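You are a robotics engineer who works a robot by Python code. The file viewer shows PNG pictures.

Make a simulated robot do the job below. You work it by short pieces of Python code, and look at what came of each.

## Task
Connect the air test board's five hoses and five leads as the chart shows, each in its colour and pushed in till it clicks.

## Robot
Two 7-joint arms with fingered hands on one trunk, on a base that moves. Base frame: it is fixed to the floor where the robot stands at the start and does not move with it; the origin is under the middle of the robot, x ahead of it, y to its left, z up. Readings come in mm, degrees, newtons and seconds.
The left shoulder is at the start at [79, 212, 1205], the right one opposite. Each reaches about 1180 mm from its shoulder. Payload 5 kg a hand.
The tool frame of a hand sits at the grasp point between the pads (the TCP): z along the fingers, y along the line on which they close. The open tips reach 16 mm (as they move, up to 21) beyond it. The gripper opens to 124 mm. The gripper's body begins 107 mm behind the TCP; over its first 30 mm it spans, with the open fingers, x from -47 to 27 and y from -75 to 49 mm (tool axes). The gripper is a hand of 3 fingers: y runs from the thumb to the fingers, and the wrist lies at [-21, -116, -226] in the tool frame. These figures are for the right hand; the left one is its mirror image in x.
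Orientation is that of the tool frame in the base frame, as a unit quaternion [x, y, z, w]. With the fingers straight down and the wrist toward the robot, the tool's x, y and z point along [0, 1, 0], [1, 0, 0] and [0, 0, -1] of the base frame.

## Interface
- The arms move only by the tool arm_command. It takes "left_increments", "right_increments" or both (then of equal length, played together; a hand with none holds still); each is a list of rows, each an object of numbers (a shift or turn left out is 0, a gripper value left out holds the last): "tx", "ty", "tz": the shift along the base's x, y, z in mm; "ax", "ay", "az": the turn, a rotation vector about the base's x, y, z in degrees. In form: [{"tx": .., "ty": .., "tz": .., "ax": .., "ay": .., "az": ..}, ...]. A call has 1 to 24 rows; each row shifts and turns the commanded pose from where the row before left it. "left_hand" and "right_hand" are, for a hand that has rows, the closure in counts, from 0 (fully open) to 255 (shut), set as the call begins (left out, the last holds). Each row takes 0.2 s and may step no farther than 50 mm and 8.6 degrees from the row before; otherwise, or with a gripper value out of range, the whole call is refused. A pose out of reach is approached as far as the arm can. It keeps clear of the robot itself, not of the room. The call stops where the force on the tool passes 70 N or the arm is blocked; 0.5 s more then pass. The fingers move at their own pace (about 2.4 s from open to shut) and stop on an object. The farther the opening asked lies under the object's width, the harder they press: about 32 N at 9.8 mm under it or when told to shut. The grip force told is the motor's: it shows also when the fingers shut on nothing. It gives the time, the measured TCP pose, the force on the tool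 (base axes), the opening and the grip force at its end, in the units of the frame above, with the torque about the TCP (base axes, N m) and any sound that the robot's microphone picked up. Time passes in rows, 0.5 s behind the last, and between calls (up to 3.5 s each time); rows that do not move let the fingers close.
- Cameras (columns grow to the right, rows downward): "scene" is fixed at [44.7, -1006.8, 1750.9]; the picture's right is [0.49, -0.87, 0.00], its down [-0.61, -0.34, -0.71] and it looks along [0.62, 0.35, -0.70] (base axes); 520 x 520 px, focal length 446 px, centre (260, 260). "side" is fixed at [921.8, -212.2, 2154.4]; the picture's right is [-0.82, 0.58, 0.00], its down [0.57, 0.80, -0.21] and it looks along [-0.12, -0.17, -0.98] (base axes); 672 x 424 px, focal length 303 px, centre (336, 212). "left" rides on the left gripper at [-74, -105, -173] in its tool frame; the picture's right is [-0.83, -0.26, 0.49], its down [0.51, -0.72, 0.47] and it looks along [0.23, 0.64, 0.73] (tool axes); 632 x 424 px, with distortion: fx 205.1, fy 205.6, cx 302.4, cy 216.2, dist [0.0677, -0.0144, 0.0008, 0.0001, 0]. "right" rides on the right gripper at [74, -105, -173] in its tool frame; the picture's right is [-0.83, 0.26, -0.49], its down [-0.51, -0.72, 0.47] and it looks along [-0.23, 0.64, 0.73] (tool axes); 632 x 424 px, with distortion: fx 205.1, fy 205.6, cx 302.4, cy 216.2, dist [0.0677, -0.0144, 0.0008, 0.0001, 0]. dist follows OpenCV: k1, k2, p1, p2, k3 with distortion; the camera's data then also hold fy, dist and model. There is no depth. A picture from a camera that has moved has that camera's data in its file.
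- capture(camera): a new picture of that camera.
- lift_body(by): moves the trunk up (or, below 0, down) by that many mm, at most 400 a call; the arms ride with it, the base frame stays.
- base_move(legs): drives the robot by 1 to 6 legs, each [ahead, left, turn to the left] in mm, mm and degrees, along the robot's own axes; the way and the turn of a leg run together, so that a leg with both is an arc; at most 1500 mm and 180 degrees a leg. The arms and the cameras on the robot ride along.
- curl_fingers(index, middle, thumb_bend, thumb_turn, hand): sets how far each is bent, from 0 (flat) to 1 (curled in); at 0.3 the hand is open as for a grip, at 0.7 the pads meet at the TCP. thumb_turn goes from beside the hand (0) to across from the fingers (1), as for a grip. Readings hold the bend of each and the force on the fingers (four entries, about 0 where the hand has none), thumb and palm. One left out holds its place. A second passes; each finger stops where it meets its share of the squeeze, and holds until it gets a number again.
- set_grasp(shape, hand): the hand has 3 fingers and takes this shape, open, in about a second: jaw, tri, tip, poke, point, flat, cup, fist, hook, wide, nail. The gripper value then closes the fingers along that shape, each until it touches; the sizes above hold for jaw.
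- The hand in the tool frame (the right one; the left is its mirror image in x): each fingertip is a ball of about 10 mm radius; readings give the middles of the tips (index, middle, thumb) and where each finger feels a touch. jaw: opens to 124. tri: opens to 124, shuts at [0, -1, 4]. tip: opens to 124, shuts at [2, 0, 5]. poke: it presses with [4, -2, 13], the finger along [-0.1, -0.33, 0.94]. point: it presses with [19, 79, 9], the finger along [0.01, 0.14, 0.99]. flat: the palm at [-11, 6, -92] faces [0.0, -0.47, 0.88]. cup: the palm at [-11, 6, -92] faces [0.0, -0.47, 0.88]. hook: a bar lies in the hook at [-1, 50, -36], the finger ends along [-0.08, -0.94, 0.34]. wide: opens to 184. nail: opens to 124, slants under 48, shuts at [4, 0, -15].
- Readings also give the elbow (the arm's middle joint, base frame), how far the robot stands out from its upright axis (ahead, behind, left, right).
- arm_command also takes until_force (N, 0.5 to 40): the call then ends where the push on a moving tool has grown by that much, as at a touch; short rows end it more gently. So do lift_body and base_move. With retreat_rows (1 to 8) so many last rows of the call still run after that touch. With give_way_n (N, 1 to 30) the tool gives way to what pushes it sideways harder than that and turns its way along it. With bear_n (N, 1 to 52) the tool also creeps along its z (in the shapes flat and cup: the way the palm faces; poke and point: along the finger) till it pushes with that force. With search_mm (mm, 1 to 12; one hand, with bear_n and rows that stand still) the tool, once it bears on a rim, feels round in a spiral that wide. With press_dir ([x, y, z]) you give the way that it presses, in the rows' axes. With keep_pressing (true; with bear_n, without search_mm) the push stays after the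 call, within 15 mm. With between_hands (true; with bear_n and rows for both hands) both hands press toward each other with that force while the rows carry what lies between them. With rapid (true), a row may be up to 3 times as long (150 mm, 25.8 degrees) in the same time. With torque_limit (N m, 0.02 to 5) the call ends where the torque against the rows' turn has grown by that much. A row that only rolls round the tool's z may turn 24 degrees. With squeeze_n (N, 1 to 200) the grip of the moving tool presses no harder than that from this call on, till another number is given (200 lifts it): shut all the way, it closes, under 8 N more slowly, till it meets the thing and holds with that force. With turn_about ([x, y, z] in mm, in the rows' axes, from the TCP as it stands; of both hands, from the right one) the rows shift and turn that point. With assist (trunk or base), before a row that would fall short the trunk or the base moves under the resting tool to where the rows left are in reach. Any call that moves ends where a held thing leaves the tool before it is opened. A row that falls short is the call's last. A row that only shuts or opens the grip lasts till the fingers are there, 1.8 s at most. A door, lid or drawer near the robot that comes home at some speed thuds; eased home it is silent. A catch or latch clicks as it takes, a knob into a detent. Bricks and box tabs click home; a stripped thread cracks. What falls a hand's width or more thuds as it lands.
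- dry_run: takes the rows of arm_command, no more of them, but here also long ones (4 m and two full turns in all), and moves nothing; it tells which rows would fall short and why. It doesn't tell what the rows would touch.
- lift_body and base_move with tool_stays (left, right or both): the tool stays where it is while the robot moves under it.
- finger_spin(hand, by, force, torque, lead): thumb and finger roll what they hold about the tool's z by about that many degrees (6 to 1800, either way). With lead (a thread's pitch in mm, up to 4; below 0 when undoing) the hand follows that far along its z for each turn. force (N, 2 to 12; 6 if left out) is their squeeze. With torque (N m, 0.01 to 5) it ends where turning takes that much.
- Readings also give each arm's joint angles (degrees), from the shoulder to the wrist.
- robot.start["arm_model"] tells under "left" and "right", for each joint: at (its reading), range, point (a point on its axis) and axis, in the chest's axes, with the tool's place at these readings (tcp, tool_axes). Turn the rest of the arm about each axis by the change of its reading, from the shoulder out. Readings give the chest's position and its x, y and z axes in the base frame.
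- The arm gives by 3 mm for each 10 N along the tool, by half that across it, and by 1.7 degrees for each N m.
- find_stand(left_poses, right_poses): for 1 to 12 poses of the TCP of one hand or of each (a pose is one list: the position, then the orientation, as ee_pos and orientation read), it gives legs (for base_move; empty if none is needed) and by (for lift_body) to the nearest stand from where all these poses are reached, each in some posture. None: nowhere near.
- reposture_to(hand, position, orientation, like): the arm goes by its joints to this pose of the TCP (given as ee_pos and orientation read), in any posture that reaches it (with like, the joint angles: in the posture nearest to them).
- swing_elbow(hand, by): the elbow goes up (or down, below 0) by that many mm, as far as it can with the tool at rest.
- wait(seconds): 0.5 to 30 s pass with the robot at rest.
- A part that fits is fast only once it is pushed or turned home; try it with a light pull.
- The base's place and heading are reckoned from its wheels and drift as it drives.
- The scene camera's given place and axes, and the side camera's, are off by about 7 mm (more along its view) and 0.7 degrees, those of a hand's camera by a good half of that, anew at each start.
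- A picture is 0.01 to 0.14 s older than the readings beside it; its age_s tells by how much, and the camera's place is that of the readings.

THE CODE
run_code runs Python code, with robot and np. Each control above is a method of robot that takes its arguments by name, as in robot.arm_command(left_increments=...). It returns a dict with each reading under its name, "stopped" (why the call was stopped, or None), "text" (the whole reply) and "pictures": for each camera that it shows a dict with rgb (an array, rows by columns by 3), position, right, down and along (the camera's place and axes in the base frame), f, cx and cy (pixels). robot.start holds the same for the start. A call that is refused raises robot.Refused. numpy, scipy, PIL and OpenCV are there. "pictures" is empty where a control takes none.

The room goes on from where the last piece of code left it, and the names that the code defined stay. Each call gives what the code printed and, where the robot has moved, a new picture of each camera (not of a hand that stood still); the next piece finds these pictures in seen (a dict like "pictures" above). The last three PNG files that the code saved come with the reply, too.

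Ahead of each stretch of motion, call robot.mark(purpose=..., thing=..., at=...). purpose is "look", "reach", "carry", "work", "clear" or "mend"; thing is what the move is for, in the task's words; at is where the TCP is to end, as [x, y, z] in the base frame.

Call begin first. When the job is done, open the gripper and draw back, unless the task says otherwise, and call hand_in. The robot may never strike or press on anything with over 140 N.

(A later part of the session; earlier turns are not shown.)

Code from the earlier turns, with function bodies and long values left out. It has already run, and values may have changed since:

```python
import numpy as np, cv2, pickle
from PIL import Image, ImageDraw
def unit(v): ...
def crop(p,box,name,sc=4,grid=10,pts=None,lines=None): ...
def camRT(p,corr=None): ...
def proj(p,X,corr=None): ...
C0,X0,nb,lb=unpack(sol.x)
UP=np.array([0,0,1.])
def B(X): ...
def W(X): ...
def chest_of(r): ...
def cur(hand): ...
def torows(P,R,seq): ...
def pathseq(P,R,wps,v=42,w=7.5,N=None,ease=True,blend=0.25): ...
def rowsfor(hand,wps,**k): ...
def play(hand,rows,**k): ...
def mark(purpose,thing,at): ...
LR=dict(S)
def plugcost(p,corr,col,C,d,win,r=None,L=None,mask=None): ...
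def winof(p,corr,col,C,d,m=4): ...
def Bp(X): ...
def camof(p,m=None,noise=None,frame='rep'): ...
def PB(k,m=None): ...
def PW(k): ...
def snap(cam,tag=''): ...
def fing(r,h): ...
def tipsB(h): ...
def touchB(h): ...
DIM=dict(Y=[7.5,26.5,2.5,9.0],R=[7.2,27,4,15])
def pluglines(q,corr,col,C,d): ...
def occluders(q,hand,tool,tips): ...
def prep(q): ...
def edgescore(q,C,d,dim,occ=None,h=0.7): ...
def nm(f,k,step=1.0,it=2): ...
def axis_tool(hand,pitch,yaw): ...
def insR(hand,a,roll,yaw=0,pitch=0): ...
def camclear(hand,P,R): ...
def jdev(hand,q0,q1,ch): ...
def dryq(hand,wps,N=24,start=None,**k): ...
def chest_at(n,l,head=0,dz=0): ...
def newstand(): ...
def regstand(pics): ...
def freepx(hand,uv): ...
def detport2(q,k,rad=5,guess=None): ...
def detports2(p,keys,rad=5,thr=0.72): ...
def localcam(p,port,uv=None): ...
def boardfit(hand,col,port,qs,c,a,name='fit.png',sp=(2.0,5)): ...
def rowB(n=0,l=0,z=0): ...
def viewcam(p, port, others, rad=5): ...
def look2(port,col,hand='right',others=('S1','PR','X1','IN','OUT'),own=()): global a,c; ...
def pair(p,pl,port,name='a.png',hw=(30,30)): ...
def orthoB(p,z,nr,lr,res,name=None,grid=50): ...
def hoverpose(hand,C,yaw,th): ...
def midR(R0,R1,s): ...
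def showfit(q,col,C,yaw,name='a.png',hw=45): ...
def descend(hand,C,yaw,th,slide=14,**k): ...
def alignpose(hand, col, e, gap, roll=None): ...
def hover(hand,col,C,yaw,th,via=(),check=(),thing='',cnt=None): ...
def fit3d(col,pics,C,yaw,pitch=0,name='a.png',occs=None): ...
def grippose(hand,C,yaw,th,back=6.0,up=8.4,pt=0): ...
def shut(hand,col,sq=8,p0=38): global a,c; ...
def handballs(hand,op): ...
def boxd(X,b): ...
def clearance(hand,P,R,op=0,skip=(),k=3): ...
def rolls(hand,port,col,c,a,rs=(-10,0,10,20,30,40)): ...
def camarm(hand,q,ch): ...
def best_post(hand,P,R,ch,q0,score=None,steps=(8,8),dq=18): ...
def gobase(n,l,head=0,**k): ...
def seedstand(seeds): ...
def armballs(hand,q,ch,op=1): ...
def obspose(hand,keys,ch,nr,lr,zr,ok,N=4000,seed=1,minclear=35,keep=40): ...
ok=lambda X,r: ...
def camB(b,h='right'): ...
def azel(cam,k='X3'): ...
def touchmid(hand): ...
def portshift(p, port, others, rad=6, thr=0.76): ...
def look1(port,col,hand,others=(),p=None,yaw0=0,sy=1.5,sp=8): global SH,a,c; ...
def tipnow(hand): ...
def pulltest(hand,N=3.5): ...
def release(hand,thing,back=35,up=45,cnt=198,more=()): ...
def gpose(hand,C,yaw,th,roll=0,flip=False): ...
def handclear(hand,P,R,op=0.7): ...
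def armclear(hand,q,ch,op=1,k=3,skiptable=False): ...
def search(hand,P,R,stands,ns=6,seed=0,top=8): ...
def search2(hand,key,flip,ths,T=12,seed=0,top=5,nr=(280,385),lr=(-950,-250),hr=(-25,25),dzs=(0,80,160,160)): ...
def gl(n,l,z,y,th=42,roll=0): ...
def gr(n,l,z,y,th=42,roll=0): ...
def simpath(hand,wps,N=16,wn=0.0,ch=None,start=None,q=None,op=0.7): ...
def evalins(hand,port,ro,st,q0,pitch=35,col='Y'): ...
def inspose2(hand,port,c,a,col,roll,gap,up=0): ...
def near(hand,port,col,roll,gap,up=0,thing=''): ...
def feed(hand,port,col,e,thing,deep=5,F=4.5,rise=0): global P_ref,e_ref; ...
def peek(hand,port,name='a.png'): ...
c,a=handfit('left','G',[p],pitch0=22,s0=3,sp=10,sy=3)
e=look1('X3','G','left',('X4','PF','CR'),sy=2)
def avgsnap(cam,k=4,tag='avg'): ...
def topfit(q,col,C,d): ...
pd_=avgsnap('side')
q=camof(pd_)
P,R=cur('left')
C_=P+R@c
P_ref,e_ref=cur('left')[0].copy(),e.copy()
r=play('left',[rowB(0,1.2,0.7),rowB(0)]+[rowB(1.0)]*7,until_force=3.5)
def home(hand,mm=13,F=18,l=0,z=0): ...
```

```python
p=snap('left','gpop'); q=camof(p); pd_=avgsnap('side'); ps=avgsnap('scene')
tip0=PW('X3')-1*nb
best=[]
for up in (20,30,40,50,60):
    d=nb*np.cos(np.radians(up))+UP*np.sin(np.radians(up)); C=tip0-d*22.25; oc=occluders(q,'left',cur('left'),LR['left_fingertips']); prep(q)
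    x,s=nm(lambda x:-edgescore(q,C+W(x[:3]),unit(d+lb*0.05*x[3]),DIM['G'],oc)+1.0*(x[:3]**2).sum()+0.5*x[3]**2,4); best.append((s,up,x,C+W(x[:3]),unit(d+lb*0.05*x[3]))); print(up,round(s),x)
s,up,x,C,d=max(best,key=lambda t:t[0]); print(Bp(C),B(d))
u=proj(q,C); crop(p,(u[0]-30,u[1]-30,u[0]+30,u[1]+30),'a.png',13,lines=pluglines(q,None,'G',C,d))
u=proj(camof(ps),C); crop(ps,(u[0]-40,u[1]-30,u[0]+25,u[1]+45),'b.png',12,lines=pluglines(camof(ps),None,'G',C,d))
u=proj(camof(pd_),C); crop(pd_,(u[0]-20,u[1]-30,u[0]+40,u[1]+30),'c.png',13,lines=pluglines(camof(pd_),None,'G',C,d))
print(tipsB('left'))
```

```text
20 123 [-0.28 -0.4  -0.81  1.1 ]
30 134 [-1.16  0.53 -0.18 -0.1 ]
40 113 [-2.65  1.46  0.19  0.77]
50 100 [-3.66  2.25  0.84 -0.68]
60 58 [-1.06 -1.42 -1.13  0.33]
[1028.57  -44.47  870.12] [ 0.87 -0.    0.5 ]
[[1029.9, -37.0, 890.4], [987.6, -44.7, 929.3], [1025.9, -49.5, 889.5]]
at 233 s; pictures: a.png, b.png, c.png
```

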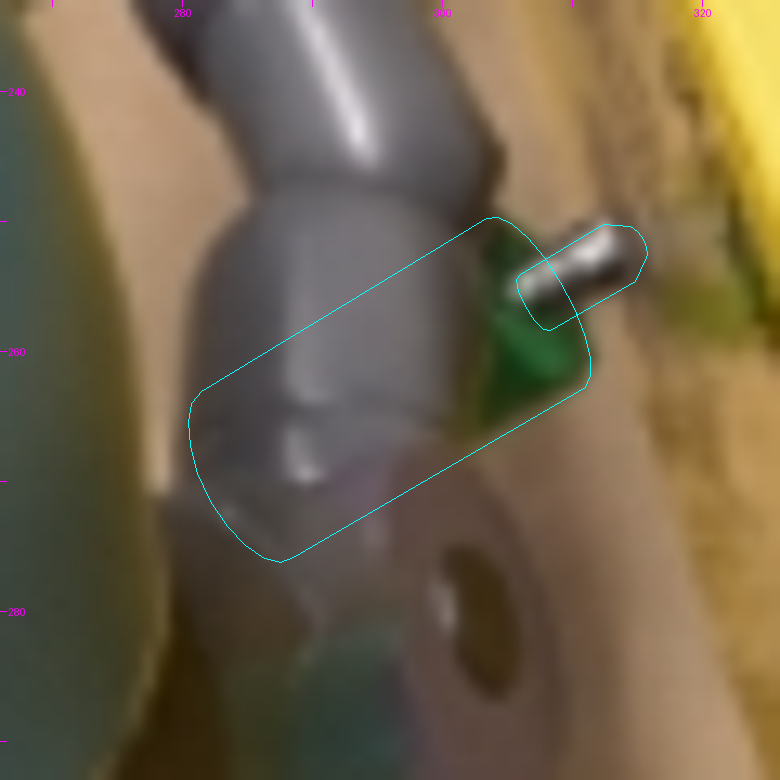

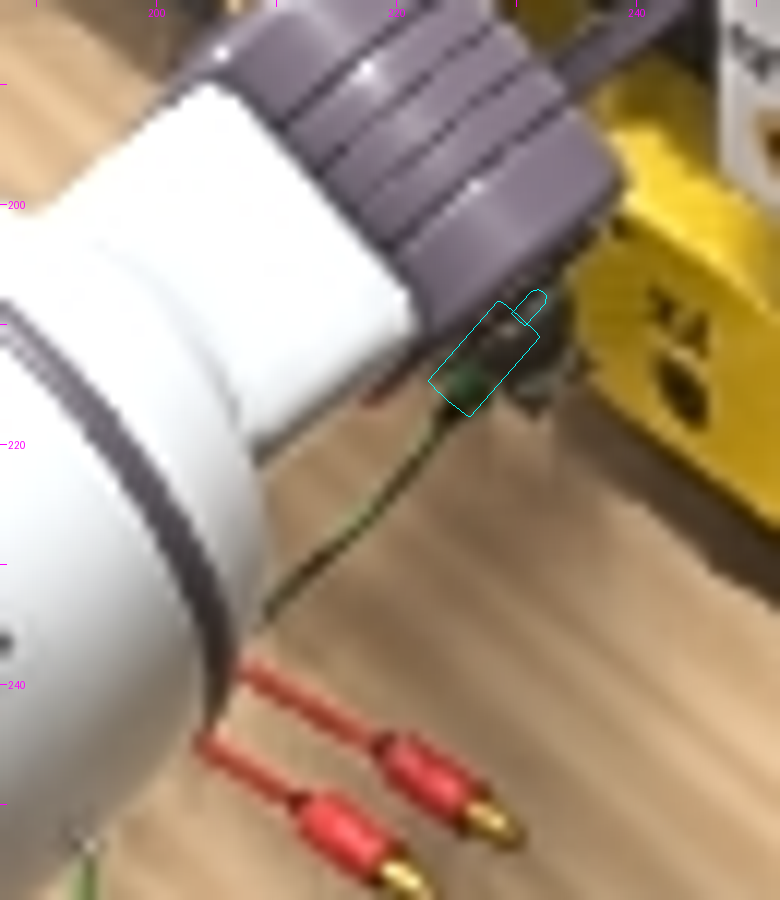

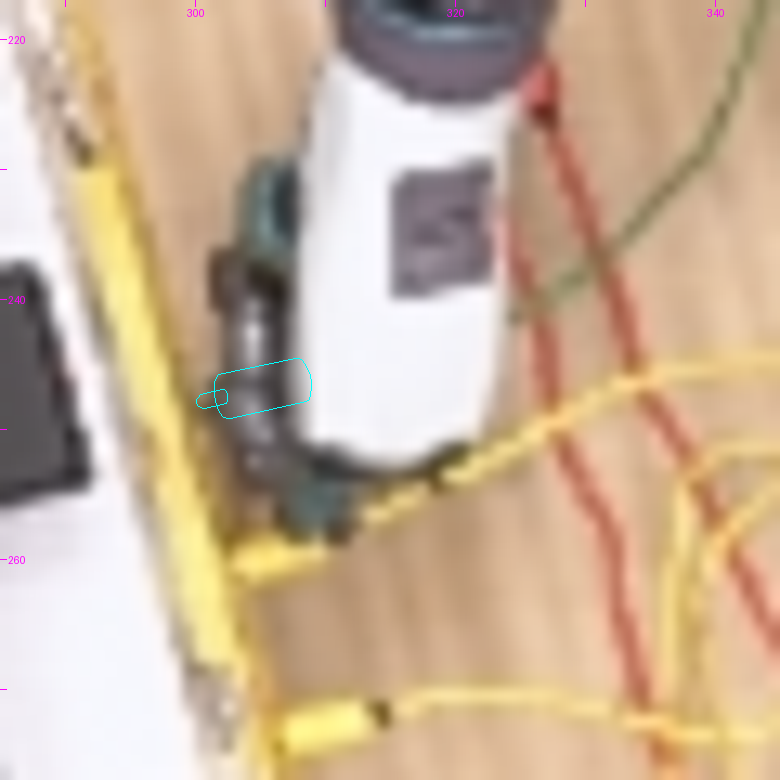

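```python
Cp,dp=C.copy(),d.copy()
def regrippose(hand,C,d,p,roll,back=5.5,up=5.0):
    sx=1 if hand=='right' else -1; a_=axis_tool(hand,p,0); dB=B(d); R=insR(hand,a_,roll,yaw=np.degrees(np.arctan2(dB[1],dB[0])),pitch=-np.degrees(np.arcsin(dB[2])))
    e_=np.array([sx*np.sin(np.radians(p)),0,-np.cos(np.radians(p))])
    b=C-back*d+up*(R@e_); return b-R@np.array([sx*4.2,-2.0,-14.8]),R
P,R=cur('left')
for p_ in (28,36):
    for ro in (-15,-22,-28):
        Pg,Rg=regrippose('left',Cp,dp,p_,ro); print(p_,ro,B(Rg@axis_tool('left',p_,0)),clearance('left',Pg,Rg,0.7,k=3),clearance('left',Pg,Rg,0,k=1))
Pg,Rg=regrippose('left',Cp,dp,35,-25)
wps=[(P+W([-4,-1,3]),midR(R,Rg,0.25)),(Pg+W([-9,-3,13]),Rg),(Pg,Rg)]
def plugclear(hand,P,R,op,C,d,col='G'):
    nm_,X,r=handballs(hand,op); X=P+X@R.T; s=np.clip((X-C)@d,-22,14); dd=np.linalg.norm(X-(C+s[:,None]*d),axis=1)-r-7.5; return round(dd.min(),1),nm_[dd.argmin()]
for p_,r_ in pathseq(P,R,wps,N=10,ease=False,blend=0.15): print(np.round(Bp(p_)),clearance('left',p_,r_,0.7,k=2),plugclear('left',p_,r_,0.7,Cp,dp))
print(dryq('left',wps)); o=simpath('left',wps)
```

```text
28 -15 [ 0.87 -0.    0.5 ] [(0.6, 'X2', 'index'), (17.2, 'hub', 'thumb'), (32.0, 'table', 'thumb')] [(7.0, 'X2', 'index')]
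28 -22 [ 0.87 -0.    0.5 ] [(5.0, 'X2', 'index'), (15.9, 'hub', 'thumb'), (26.9, 'table', 'thumb')] [(11.0, 'X2', 'index')]
28 -28 [ 0.87 -0.    0.5 ] [(9.1, 'X2', 'index'), (13.5, 'hub', 'thumb'), (22.6, 'table', 'thumb')] [(14.1, 'X2', 'index')]
36 -15 [ 0.87 -0.    0.5 ] [(0.7, 'X2', 'index'), (17.1, 'hub', 'thumb'), (30.5, 'table', 'thumb')] [(7.1, 'X2', 'index')]
36 -22 [ 0.87 -0.    0.5 ] [(5.1, 'X2', 'index'), (15.8, 'hub', 'thumb'), (25.5, 'table', 'thumb')] [(11.1, 'X2', 'index')]
36 -28 [ 0.87 -0.    0.5 ] [(9.2, 'X2', 'index'), (12.6, 'table', 'palm'), (14.2, 'hub', 'thumb')] [(12.6, 'table', 'palm')]
[1030.  -41.  874.] [(2.7, 'X2', 'index'), (13.2, 'hub', 'index')] (np.float64(8.4), 'thumb')
[1028.  -41.  875.] [(5.4, 'X2', 'index'), (16.0, 'hub', 'index')] (np.float64(9.8), 'thumb')
[1027.  -42.  876.] [(7.4, 'X2', 'index'), (18.3, 'hub', 'index')] (np.float64(10.4), 'thumb')
[1027.  -42.  876.] [(9.1, 'X2', 'index'), (19.9, 'hub', 'thumb')] (np.float64(10.4), 'thumb')
[1026.  -42.  876.] [(10.9, 'X2', 'index'), (20.9, 'hub', 'thumb')] (np.float64(10.2), 'thumb')
[1025.  -42.  876.] [(12.7, 'X2', 'index'), (21.8, 'hub', 'thumb')] (np.float64(10.0), 'thumb')
[1025.  -42.  876.] [(14.6, 'X2', 'index'), (22.7, 'hub', 'thumb')] (np.float64(9.7), 'thumb')
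[1024.  -42.  876.] [(16.6, 'X2', 'index'), (23.4, 'hub', 'thumb')] (np.float64(9.4), 'thumb')
[1024.  -42.  876.] [(18.4, 'X2', 'index'), (23.9, 'hub', 'thumb')] (np.float64(8.9), 'thumb')
[1032.  -39.  863.] [(7.1, 'X2', 'index'), (15.3, 'hub', 'thumb')] (np.float64(2.6), 'middle')
every row is in reach
  worst ((-5, 'table', 'fore0'), array([1032.,  -39.,  863.]), array([ 29.,  23.,  -8.,  61., -67., -50., 157.]), np.float64(0.0), array([ 421., -268.,  978.]))
  end ((-5, 'table', 'fore0'), array([1032.,  -39.,  863.]), array([ 29.,  23.,  -8.,  61., -67., -50., 157.]), np.float64(0.0), array([ 421., -268.,  978.])) max err 0.0
at 233 s; pictures: scene, side
```

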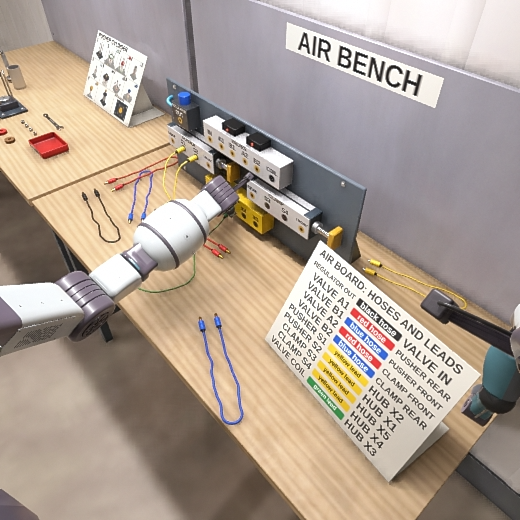

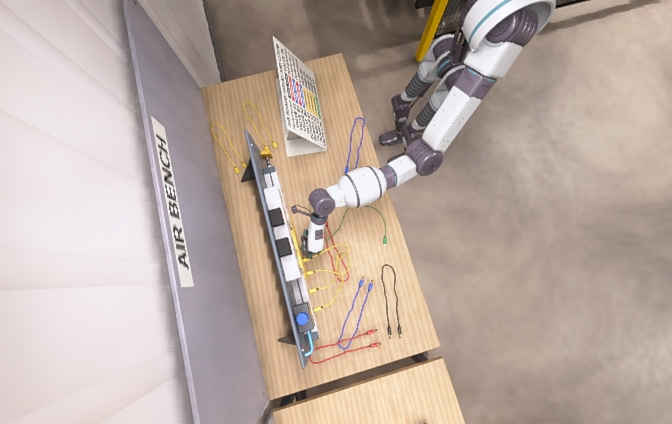

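```python
Pg,Rg=regrippose('left',Cp,dp,31,-16)
wps=[(P+W([-4,-1,3]),midR(R,Rg,0.25)),(Pg+W([-7,-2,11]),Rg)]
o=simpath('left',wps+[(Pg,Rg)]); t=dryq('left',wps+[(Pg,Rg)]); print(t,clearance('left',Pg,Rg,0.6))
if 'every' in t and min(x[0][0] for x in o if x[0][1]=='table')>18 if any(x[0][1]=='table' for x in o) else 'every' in t:
    print(armclear('left',o[-1][2],chest_of(LR),0.7,4))
    mark('mend','green plug, regrip at X3',Pg)
    r=play('left',rowsfor('left',wps,v=8,w=4.5),left_hand=200,until_force=6)
    p=snap('left','gre'); ps=snap('scene','gre'); q=prep(camof(p)); oc=occluders(q,'left',cur('left'),LR['left_fingertips'])
    u=proj(q,Cp); crop(p,(u[0]-35,u[1]-35,u[0]+35,u[1]+35),'a.png',11,lines=pluglines(q,None,'G',Cp,dp))
```

```text
worst ((12, 'hub', 'index'), array([1031.,  -41.,  874.]), array([ 37.,  27.,  -4.,  68., -13., -69.,  98.]), np.float64(0.0), array([ 467., -237., 1022.]))
  end ((17, 'hub', 'thumb'), array([1032.,  -40.,  862.]), array([ 27.,  23.,  -2.,  67., -52., -45., 142.]), np.float64(0.0), array([ 408., -269.,  972.])) max err 0.0
every row is in reach [(2.2, 'X2', 'index'), (17.1, 'hub', 'thumb'), (30.9, 'table', 'thumb')]
[(16, 'table', 'fore160'), (21, 'hub', 'thumb'), (71, 'plate', 'thumb'), (85, 'pusher', 'index')]
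stopped: None | t 235.7
  left B [1032.27  -52.06  873.  ] F [ 0.56 -0.97  0.2 ] open 26.0 grip 0.1 q [26.2, 23.3, -2.0, 69.8, -50.3, -46.2, 139.9] el [ 408. -275.  970.]
   ["left joints allow a turn about the tool's z of: [210.0, -220.0]"]
at 236 s; pictures: scene, left, side, a.png
```

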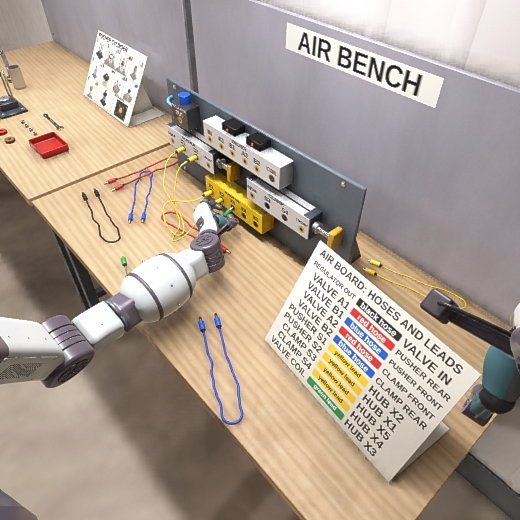

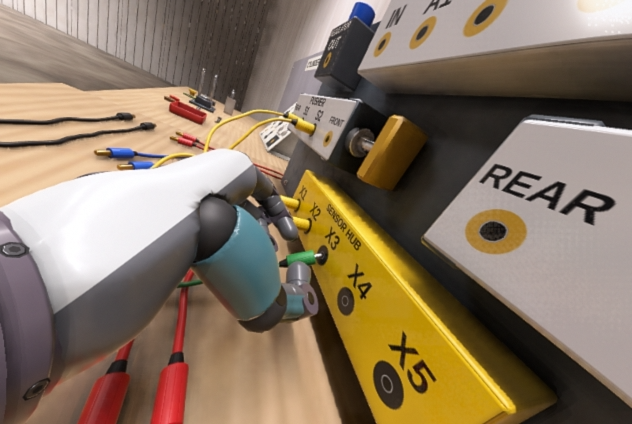

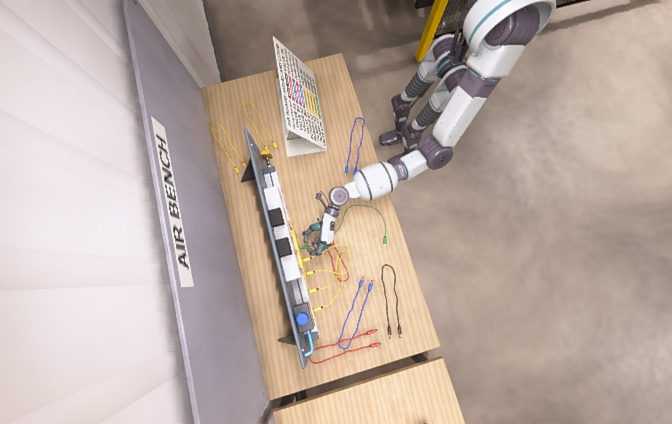

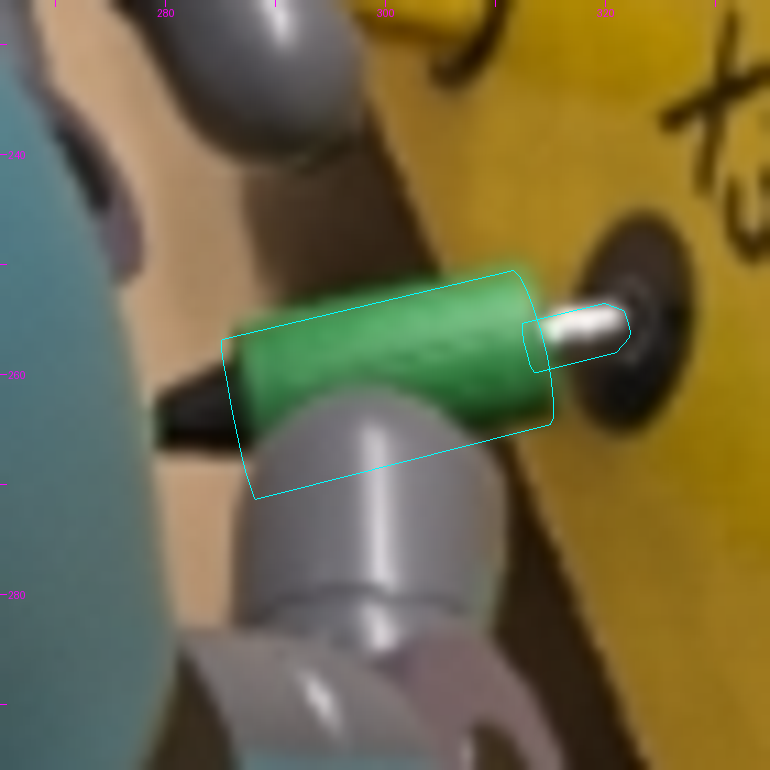

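```python
Cp2=Cp+W([0.5,0.8,0.5]); Pg,Rg=regrippose('left',Cp2,dp,31,-16,back=5.5,up=5.0)
r=play('left',rowsfor('left',[(Pg,Rg)],v=5,ease=False),until_force=5); print(B(cur('left')[0]-Pg))
if not r['stopped']:
    shut('left','G',sq=12,p0=31); print(LR.get('left_touch'))
```

```text
stopped: None | t 236.6
  left B [1039.81  -46.76  862.8 ] F [ 0.23 -0.34  0.4 ] open 26.0 grip 0.0 q [27.7, 22.8, -2.1, 66.4, -52.4, -45.1, 142.6] el [ 417. -279.  973.]
   ["left joints allow a turn about the tool's z of: [210.0, -220.0]"]
[0.08 0.8  0.64]
stopped: None | t 238.5
  left B [1038.97  -47.07  860.3 ] F [0.07 0.98 0.1 ] open 5.9 grip 12.2 q [27.7, 22.8, -2.1, 66.3, -52.4, -45.0, 142.7] el [ 417. -279.  973.]
   ['left_mean force: [-0.18, 0.43, 0.51]', 'left_touch: [[-4.1, 5.5, -10.8], -, [-3.3, -9.4, -12.9]]', 'right_mean force: [-0.01, 0.09, 0.08]', "left joints allow a turn about the tool's z of: [210.0, -220.0]"]
  tips [[-6.1, 10.7, -14.1], [13.8, -4.1, -66.0], [-3.1, -17.1, -16.0]] ff [12.0, 0.0, 0.1, 0.0, 10.9, 0.0] bend [0.74, 0.98, 0.5, 1.0] mom [-0.01  0.03  0.01]
  tips [[1020.9, -32.4, 874.5], [968.6, -56.1, 877.5], [1021.7, -59.2, 866.2]] touch [[1023.5, -36.4, 870.0], None, [1023.4, -51.1, 866.8]]
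in hand: centre [-5.26 -2.07 -6.44] pitch 31.3 yaw 1.5 s 3.5 dy,de [0.74 0.27] camoff [] score 204
[[-4.1, 5.5, -10.8], None, [-3.3, -9.4, -12.9]]
at 238 s; pictures: scene, left, side, fit.png
```

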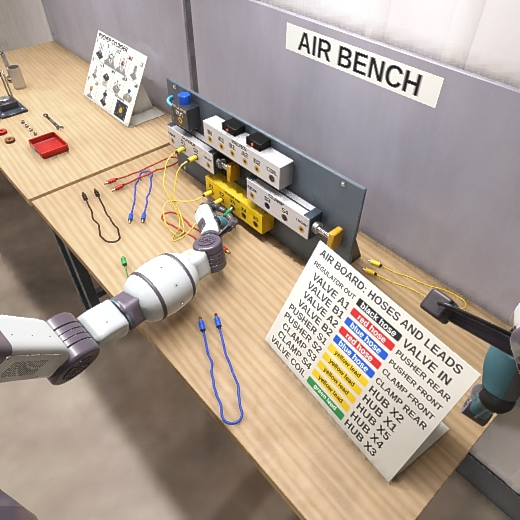

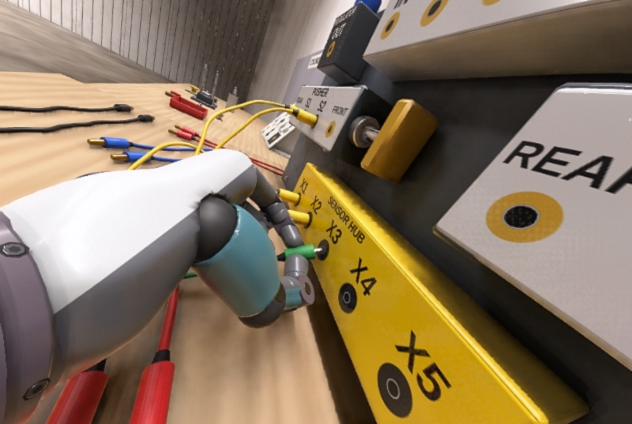

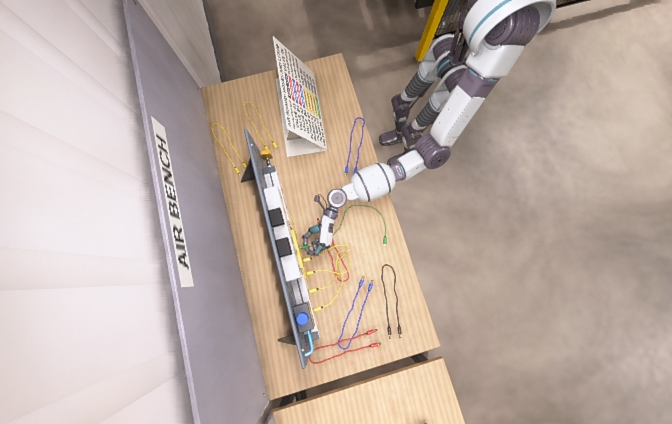

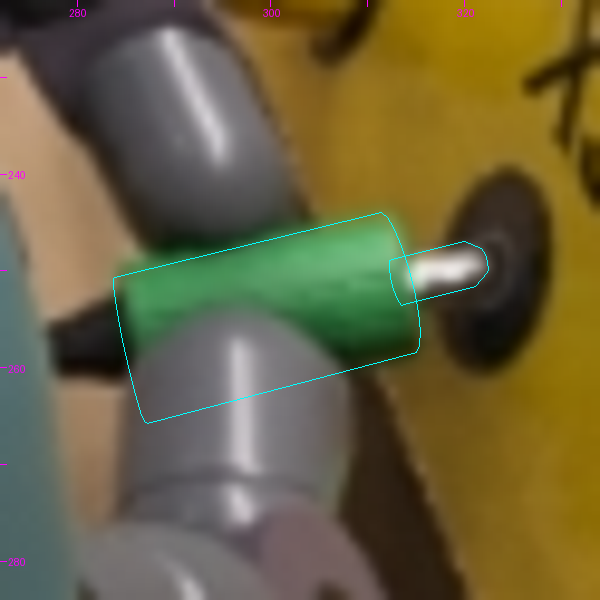

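```python
def handfit(hand,col,pics,pitch0=25,s0=3.0,yaw0=0,sp=6,sy=4,tool=None,de0=None,sde=1.2):
    P,R=tool or cur(hand); tips=LR[hand+'_fingertips']; sx=1 if hand=='right' else -1; mid=(np.array(tips[0])+np.array(tips[2]))/2
    if de0 is None:
        tm=touchmid(hand); e0=np.array([-sx*np.sin(np.radians(pitch0)),0,np.cos(np.radians(pitch0))])
        de0=8.3 if tm is None else float(np.clip((tm-mid)@e0*1.75,2,8.3))
    qs=[prep(camof(p)) for p in pics]; oc=[occluders(q,hand,(P,R),tips) for q in qs]; k=len(qs)
    def geo(x):
        a=axis_tool(hand,pitch0+3*x[3],yaw0+3*x[4]); e=unit(np.array([-sx*a[2],0,sx*a[0]])); return mid+a*(s0+2.3+x[0])+np.array([0,x[1],0])+e*(de0+x[2]),a
    def f(x):
        c,a=geo(x); s=0
        for j,q in enumerate(qs):
            off=np.zeros(3) if j==0 else camRT(q)[0][:,:2]@x[5+2*(j-1):7+2*(j-1)]
            s+=edgescore(q,P+R@c+off,R@a,DIM[col],oc[j])
        return -s+3*((x[1]/0.5)**2+(x[2]/sde)**2+(3*x[3]/sp)**2+(3*x[4]/sy)**2+(x[5:]**2).sum()/1.5**2)
    best=None
    for s in (0,-3,3):
        x0=np.zeros(5+2*(k-1)); x0[0]=s; x,v=nm(lambda x:f(x+x0),len(x0),1.0,2)
        if best is None or v>best[1]: best=(x+x0,v)
    x=best[0]; c,a=geo(x); ims=[]
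    for j,q in enumerate(qs):
        off=np.zeros(3) if j==0 else camRT(q)[0][:,:2]@x[5+2*(j-1):7+2*(j-1)]
        u=proj(q,P+R@(c+a*4)); hw=int(max(14,32*q['f']/((P-camRT(q)[1])@q['along'])))
        ims.append(crop(q,(int(u[0])-hw,int(u[1])-hw,int(u[0])+hw,int(u[1])+hw),None,300/hw,lines=pluglines(q,None,col,P+R@c+off,R@a)).resize((600,600)))
    Image.fromarray(np.hstack([np.array(i) for i in ims])).save('fit.png')
    print('in hand: centre',c,'pitch %.1f yaw %.1f along %.1f'%(pitch0+3*x[3],yaw0+3*x[4],s0+2.3+x[0]),'dy %.2f h %.1f (prior %.1f)'%(x[1],de0+x[2],de0),x[5:],'score',round(best[1]))
    return c,a
e=look1('X3','G','left',('X4','X5','PF','CR'),sy=3)
```

```text
in hand: centre [-5.73 -2.82 -8.  ] pitch 32.6 yaw 1.8 along 4.8 dy 0.24 h 5.3 (prior 5.6) [] score 219
  board shift [-1.52 -0.09 -1.07] {'X4': [-0.1, -0.1], 'X5': [0.0, 0.1], 'PF': [-0.2, 0.2], 'CR': [-0.0, -0.1]}
  touch mid [ -3.7   -1.95 -11.85] tip - port [-0.11  2.08 -0.73] aim left 2.3 up 29.1 ray [ 0.54  0.7  -0.47]
at 238 s; pictures: fit.png
```

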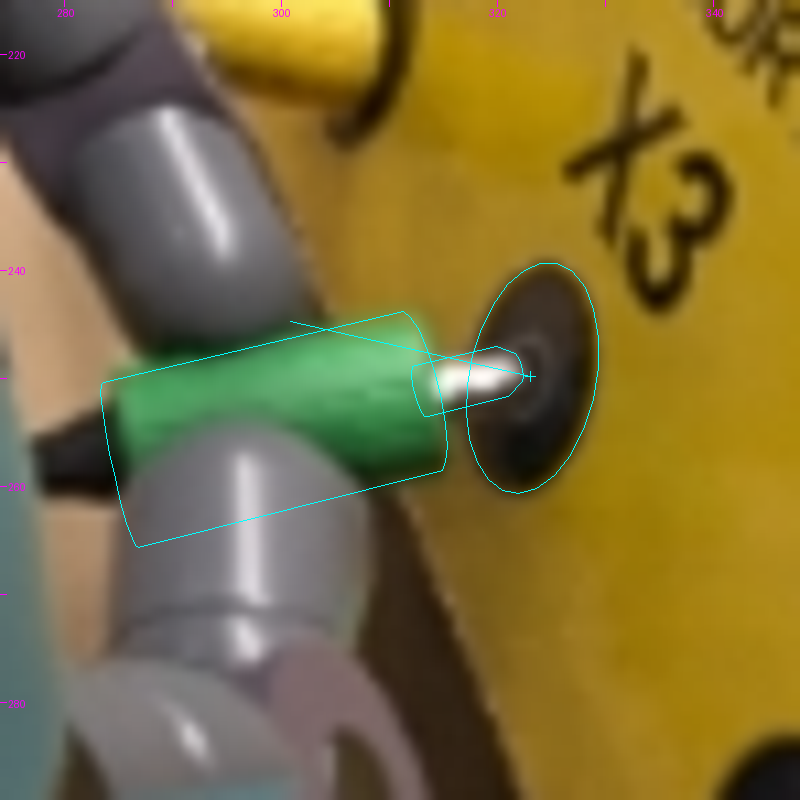

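```python
P,R=cur('left'); tipT=c+a*22.25; tipW=P+R@tipT
R2=insR('left',axis_tool('left',32.6,1.0),-8,pitch=2)
seq=[(tipW-nb*0.7*np.sin(np.pi*s)-midR(R,R2,s)@tipT,midR(R,R2,s)) for s in (0.06,0.18,0.33,0.5,0.67,0.82,0.94,1.0)]
print(clearance('left',seq[-1][0]+nb*12,R2,0,k=4)); mark('mend','green plug, levelled at X3',seq[-1][0])
r=play('left',torows(P,R,seq),until_force=5,squeeze_n=20); fing(r,'left'); print(r.get('left_touch'))
e=look1('X3','G','left',('X4','X5','PF','CR'),sy=3)
```

```text
[(6.2, 'hub', 'index'), (7.1, 'X2', 'index'), (24.7, 'valves', 'cam'), (28.5, 'clamp', 'cam')]
stopped: None | t 240.6
  left B [1032.24  -46.43  871.5 ] F [0.08 0.67 0.  ] open 4.4 grip 8.8 q [34.8, 27.4, -4.0, 70.2, -17.3, -65.9, 98.0] el [ 460. -245. 1013.]
   ['left_touch: [[-3.7, 5.2, -9.4], -, [-2.7, -8.9, -11.3]]', "left joints allow a turn about the tool's z of: [200.0, -120.0]"]
  tips [[-6.1, 10.7, -14.1], [12.8, -3.1, -71.5], [-3.0, -15.8, -16.2]] ff [20.2, 0.0, 0.0, 0.0, 18.6, 0.0] bend [0.74, 1.0, 0.5, 1.0] mom [-0.01 -0.06 -0.02]
[[-3.7, 5.2, -9.4], None, [-2.7, -8.9, -11.3]]
in hand: centre [-6.31 -2.38 -5.15] pitch 29.4 yaw 1.9 along 6.4 dy -0.05 h 7.8 (prior 8.3) [] score 164
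  board shift [-2.27  1.14  0.43] {'X3': [0.0, -0.2], 'X4': [0.3, 0.3], 'PF': [0.1, -1.0], 'CR': [-0.5, 0.5]}
  touch mid [ -3.2   -1.85 -10.35] tip - port [ 3.29  2.56 -2.58] aim left 0.2 up 1.3 ray [ 0.25  0.59 -0.76]
at 241 s; pictures: scene, left, side, fit.png
```

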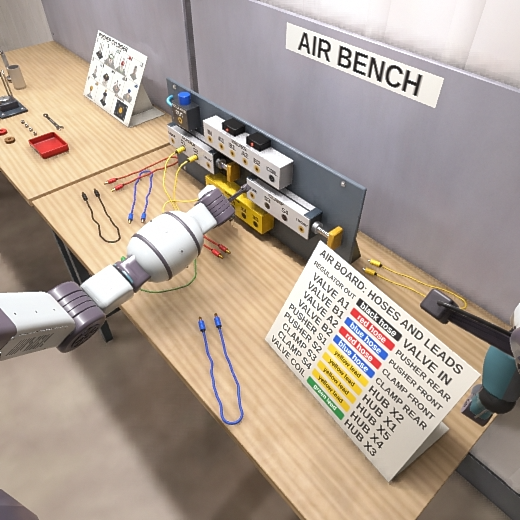

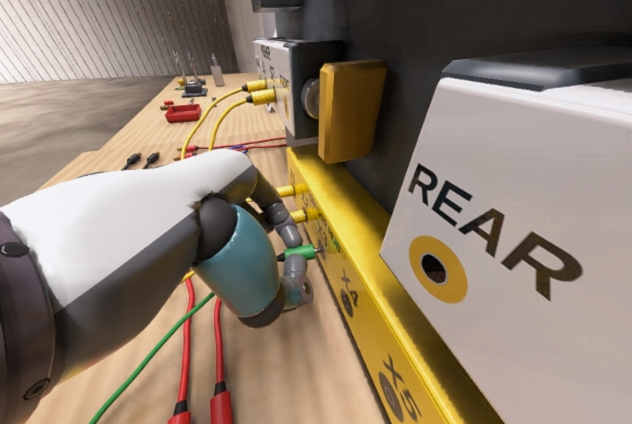

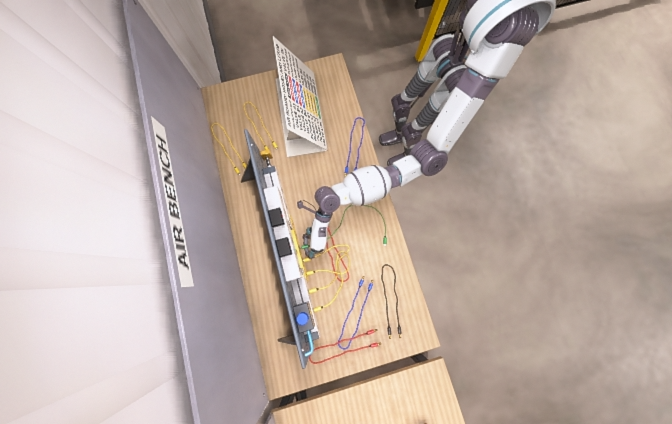

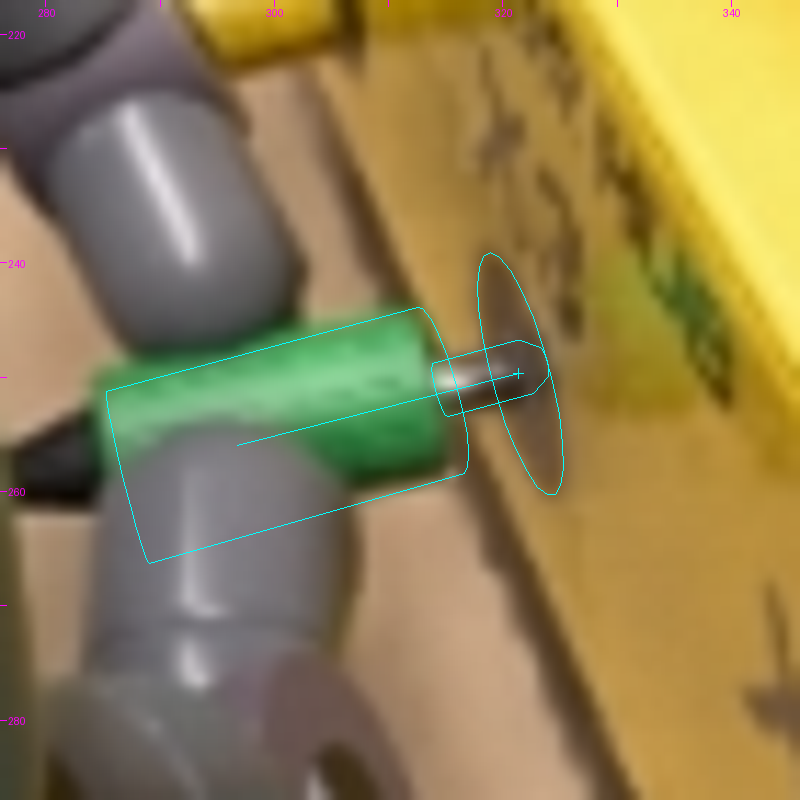

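```python
P_ref,e_ref=cur('left')[0].copy(),np.array([1.5,0,0.])
mark('work','green lead into hub X3',P_ref+nb*10)
r=play('left',[rowB(1.0,0,0.1)]*6,until_force=7,squeeze_n=200,left_hand=255); print('tip at',tipnow('left')); fing(r,'left'); peek('left','X3')
```

```text
stopped: None | t 242.1
  left B [1036.59  -46.97  872.8 ] F [-6.85 -1.64 -0.5 ] open 3.9 grip 31.7 q [35.4, 27.3, -4.1, 69.5, -17.5, -65.7, 98.0] el [ 462. -246. 1013.]
   ['left_touch: [[-4.5, 5.3, -7.6], -, [-4.1, -8.9, -9.7]]', "left joints allow a turn about the tool's z of: [190.0, -110.0]"]
tip at [ 5.85 -0.55  1.3 ]
  tips [[-6.1, 10.7, -14.1], [12.8, -3.1, -71.5], [-1.8, -16.3, -16.3]] ff [28.3, 0.0, 0.0, 0.1, 29.6, 0.0] bend [0.74, 1.0, 0.5, 1.0] mom [ 0.01 -0.07 -0.04]
at 242 s; pictures: scene, side, a.png
```

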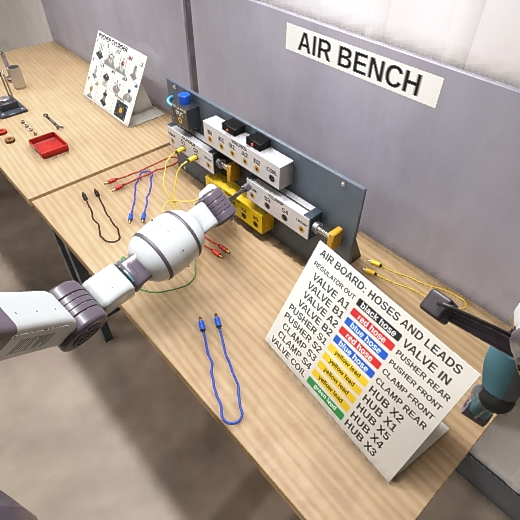

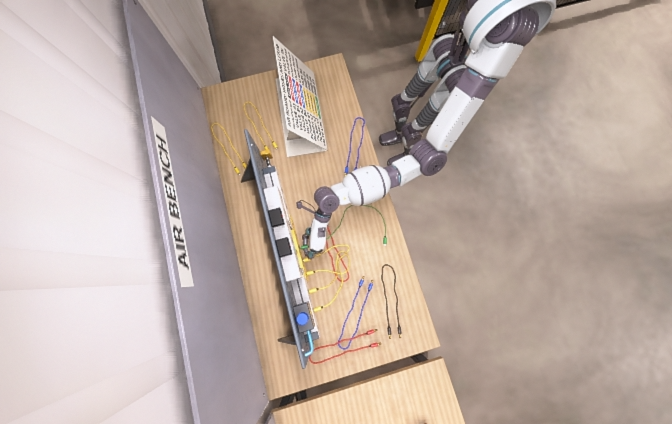

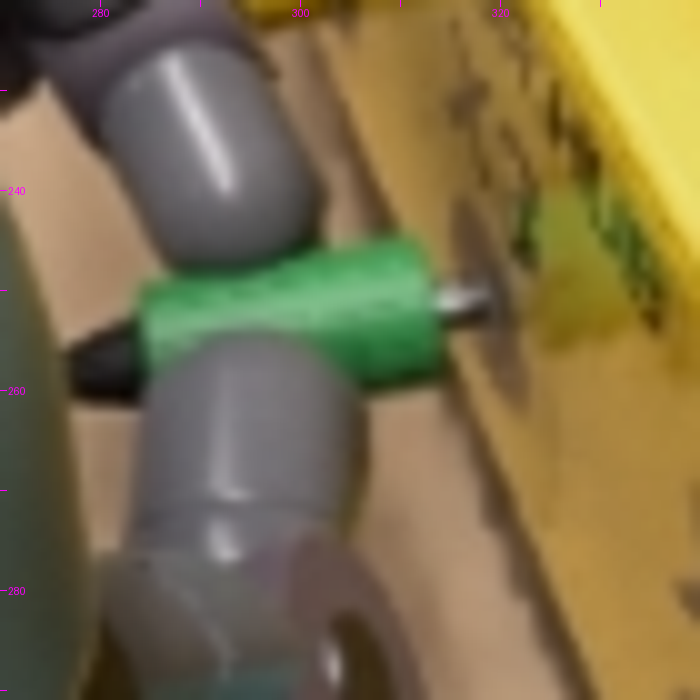

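```python
okk=home('left',9.5,10); print(okk); peek('left','X3')
```

```text
stopped: stopped in row 7 (left hand): the force on the tool changed by as much as was asked; the commanded pose now lies on the row's line, as far along as the tool got | t 243.9
  left B [1037.85  -47.79  872.  ] F [-4.68 -0.    0.7 ] open 3.9 grip 31.9 q [35.5, 27.1, -4.0, 69.2, -17.7, -65.4, 98.0] el [ 466. -247. 1013.]
   ['left_touch: [[-4.5, 4.8, -9.4], -, [-3.2, -8.8, -9.9]]', "left joints allow a turn about the tool's z of: [190.0, -110.0]", "stopped in row 7 (left hand): the force on the tool changed by as much as was asked; the commanded pose now lies on the row's line, as far along as the tool got"]
  tip at [ 7.11 -1.37  0.5 ]
  tips [[-6.1, 10.7, -14.1], [12.8, -3.1, -71.5], [-1.0, -16.5, -17.4]] ff [30.4, 0.1, 0.1, 0.0, 28.6, 0.0] bend [0.74, 1.0, 0.5, 1.0] mom [-0.01 -0.01 -0.05]
False
at 244 s; pictures: scene, side, a.png
```

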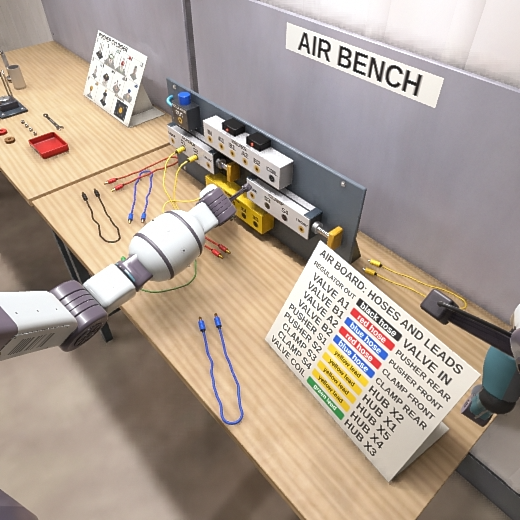

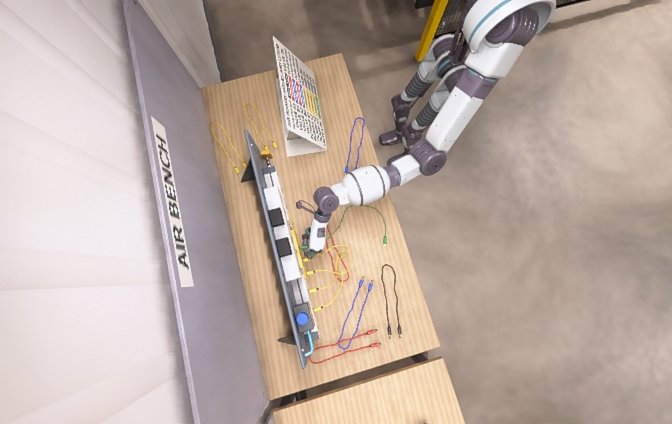

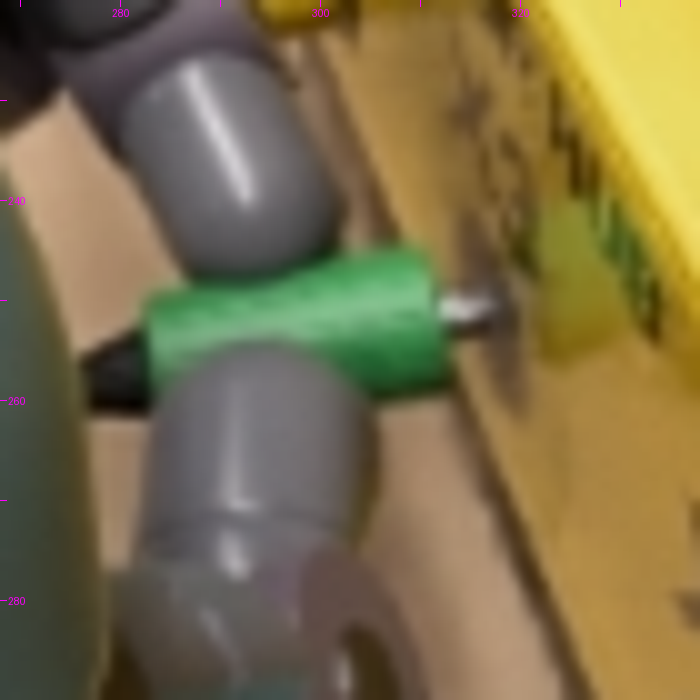

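```python
def infit(hand,port,col,others=(),p=None,name='fit.png',sh=None):
    # plug whose pin passes through the port: depth, yaw, pitch in board axes
    p=p or avgsnap(hand,3,port+'in'); q=prep(camof(p)); P,R=cur(hand); tips=LR[hand+'_fingertips']; oc=occluders(q,hand,(P,R),tips)
    s_=portshift(p,port,others) if sh is None else sh; X=PW(port)+s_; mid=P+R@((np.array(tips[0])+np.array(tips[2]))/2); Lt=DIM[col][1]/2+DIM[col][3]
    def geo(x):
        d=unit(W([1,np.tan(np.radians(2*x[1])),np.tan(np.radians(2*x[2]))])); return X+x[3]*lb+x[4]*UP+d*(x[0]-Lt),d
    def dy(x):
        C,d=geo(x); v=C-mid; return (v-d*(v@d))@R[:,1]
    f=lambda x:-edgescore(q,*geo(x),DIM[col],oc)+3*((dy(x)/0.9)**2+(x[3]**2+x[4]**2)/0.6**2)
    x,s=max((( lambda r_,x0:(r_[0]+x0,r_[1]))(nm(lambda x:f(x+x0),5,1.0,2),x0) for x0 in (np.array([k,0,j,0,0.]) for k in (2,5,8) for j in (0,-3))),key=lambda t:t[1])
    C,d=geo(x); v=mid-C; v=v-d*(v@d); t=np.arange(25)*2*np.pi/24; u=proj(q,C+d*5)
    crop(q,(int(u[0])-28,int(u[1])-24,int(u[0])+28,int(u[1])+24),name,15,lines=pluglines(q,None,col,C,d)+[proj(q,X+10.5*(np.cos(t)[:,None]*lb+np.sin(t)[:,None]*UP)),proj(q,np.array([X,X-45*nb]))])
    print('  depth %.1f aim left %.1f up %.1f'%(x[0],2*x[1],2*x[2]),'off',x[3:],'dy %.1f h %.1f'%(dy(x),np.linalg.norm(v)),'behind centre %.1f'%((C-mid)@d),'score',round(s)); return x
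x=infit('left','X3','G',('X4','X5','PF','CR'))
```

```text
board shift [-1.26 -0.19  0.74] {'X4': [0.2, 0.7], 'PF': [0.0, -0.7], 'CR': [-0.3, -0.3]}
  depth 4.0 aim left -3.9 up 0.9 off [-0.61  0.52] dy -0.7 h 4.5 behind centre 3.9 score 202
at 244 s; pictures: fit.png
```

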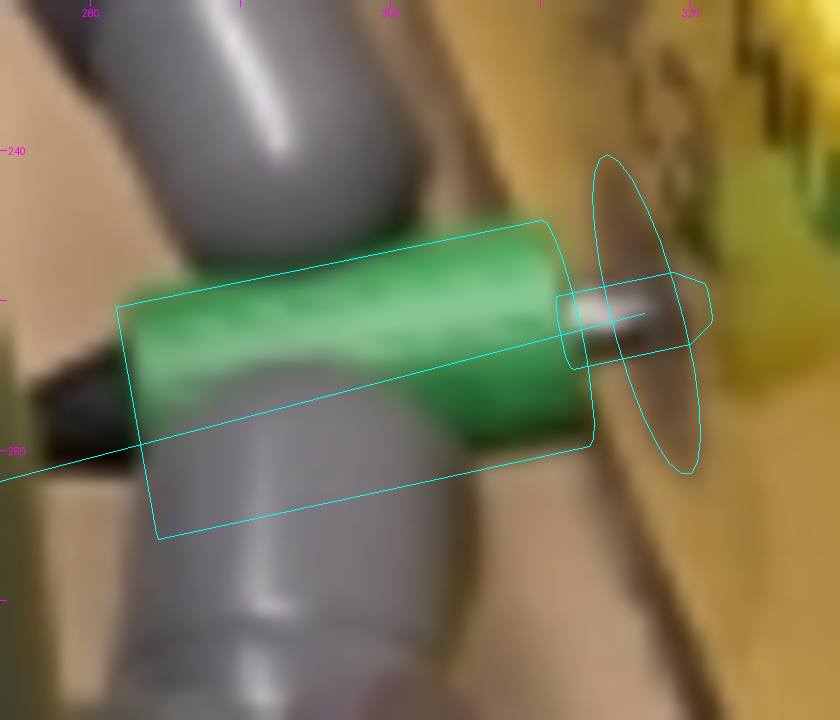

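```python
r=play('left',[rowB(0,-0.9,-0.2),rowB(0.5,-0.7,-0.2)]+[rowB(1.2)]*9,until_force=19); print('tip at',tipnow('left')); fing(r,'left'); peek('left','X3')
```

```text
stopped: None | t 246.4
  left B [1042.61  -47.44  873.7 ] F [-20.35  -0.81   0.1 ] open 4.7 grip 31.9 q [36.6, 26.7, -4.2, 67.8, -18.2, -65.1, 98.0] el [ 470. -249. 1014.]
   ['left_touch: [[-2.0, 5.4, -8.7], -, [-0.5, -7.8, -10.3]]', "left joints allow a turn about the tool's z of: [170.0, -100.0]"]
tip at [11.87 -1.01  2.2 ]
  tips [[-6.1, 10.7, -14.1], [12.8, -3.1, -71.5], [2.5, -14.8, -16.8]] ff [30.8, 0.0, 0.0, 0.0, 31.7, 0.0] bend [0.74, 1.0, 0.5, 1.0] mom [ 0.01 -0.19 -0.07]
at 246 s; pictures: scene, left, side, a.png
```

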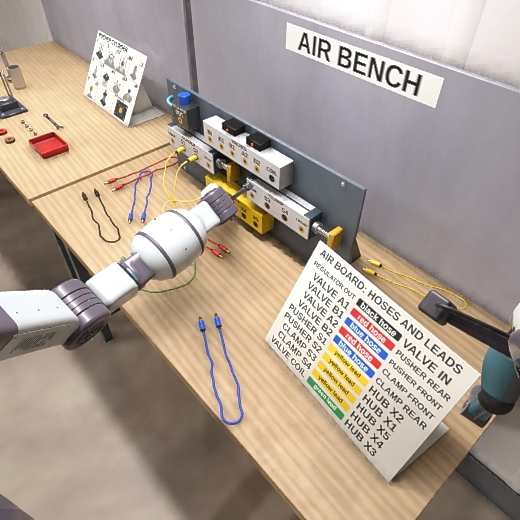

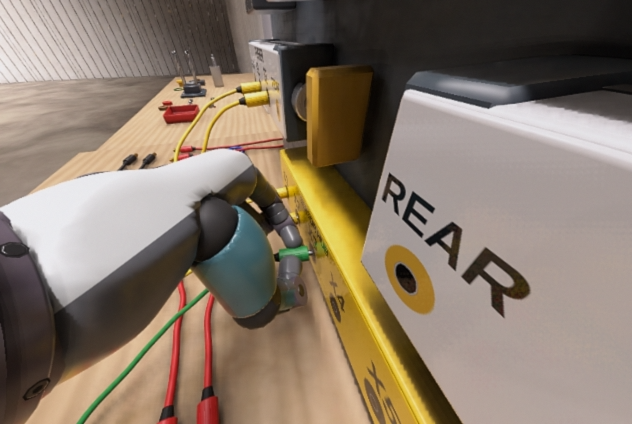

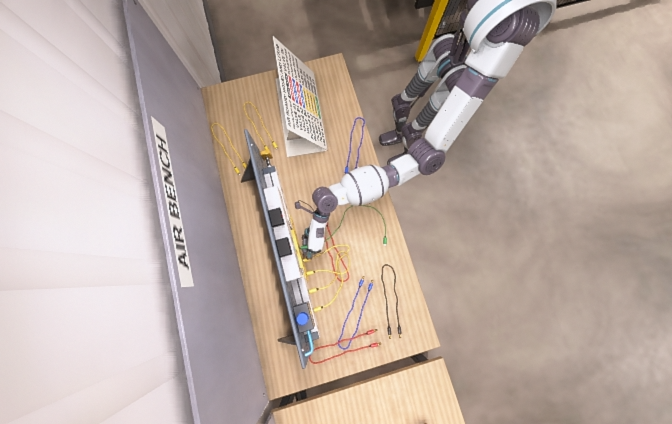

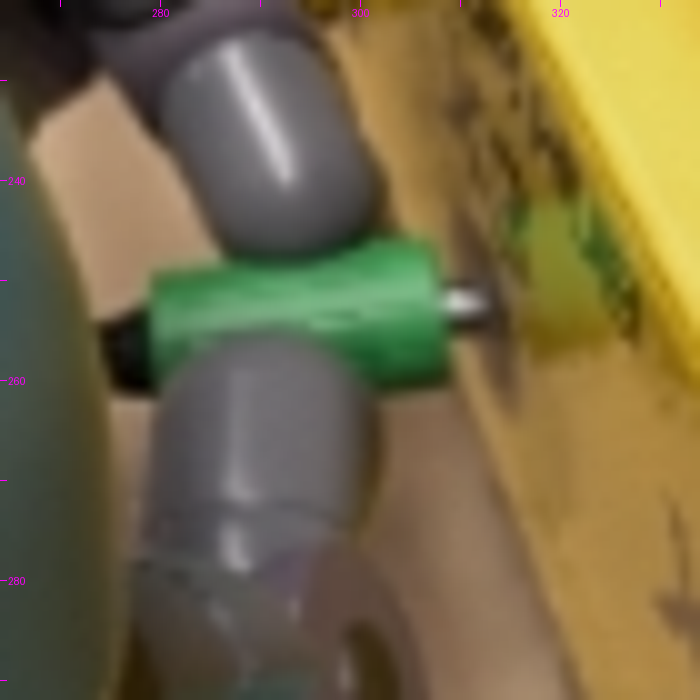

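```python
x=infit('left','X3','G',('X4','X5','PF','CR'))
P,R=cur('left'); print('TCP rel port',B(P-PW('X3')),'tips',tipsB('left'),'touch',touchB('left'),PB('X3'))
for i in range(4):
    r=robot.capture(camera='left'); print(B(r['left_force']) if 'left_force' in r else None, B(r['left_moment'])*1000 if 'left_moment' in r else None)
```

```text
board shift [-1.37  0.06  1.55] {'X4': [0.4, 0.5], 'PF': [-0.1, -1.3], 'CR': [-0.4, -0.2]}
  depth 4.8 aim left -5.6 up -2.9 off [-0.36  0.1 ] dy -1.0 h 3.5 behind centre 1.5 score 181
TCP rel port [-14.84   6.07  -7.72] tips [[1033.4, -30.4, 890.3], [987.5, -48.4, 927.8], [1024.1, -55.2, 884.7]] touch [[1032.5, -34.7, 882.9], None, [1030.1, -47.8, 881.7]] [1050.    -45.    881.42]
None None
None None
None None
None None
at 246 s; pictures: fit.png
```

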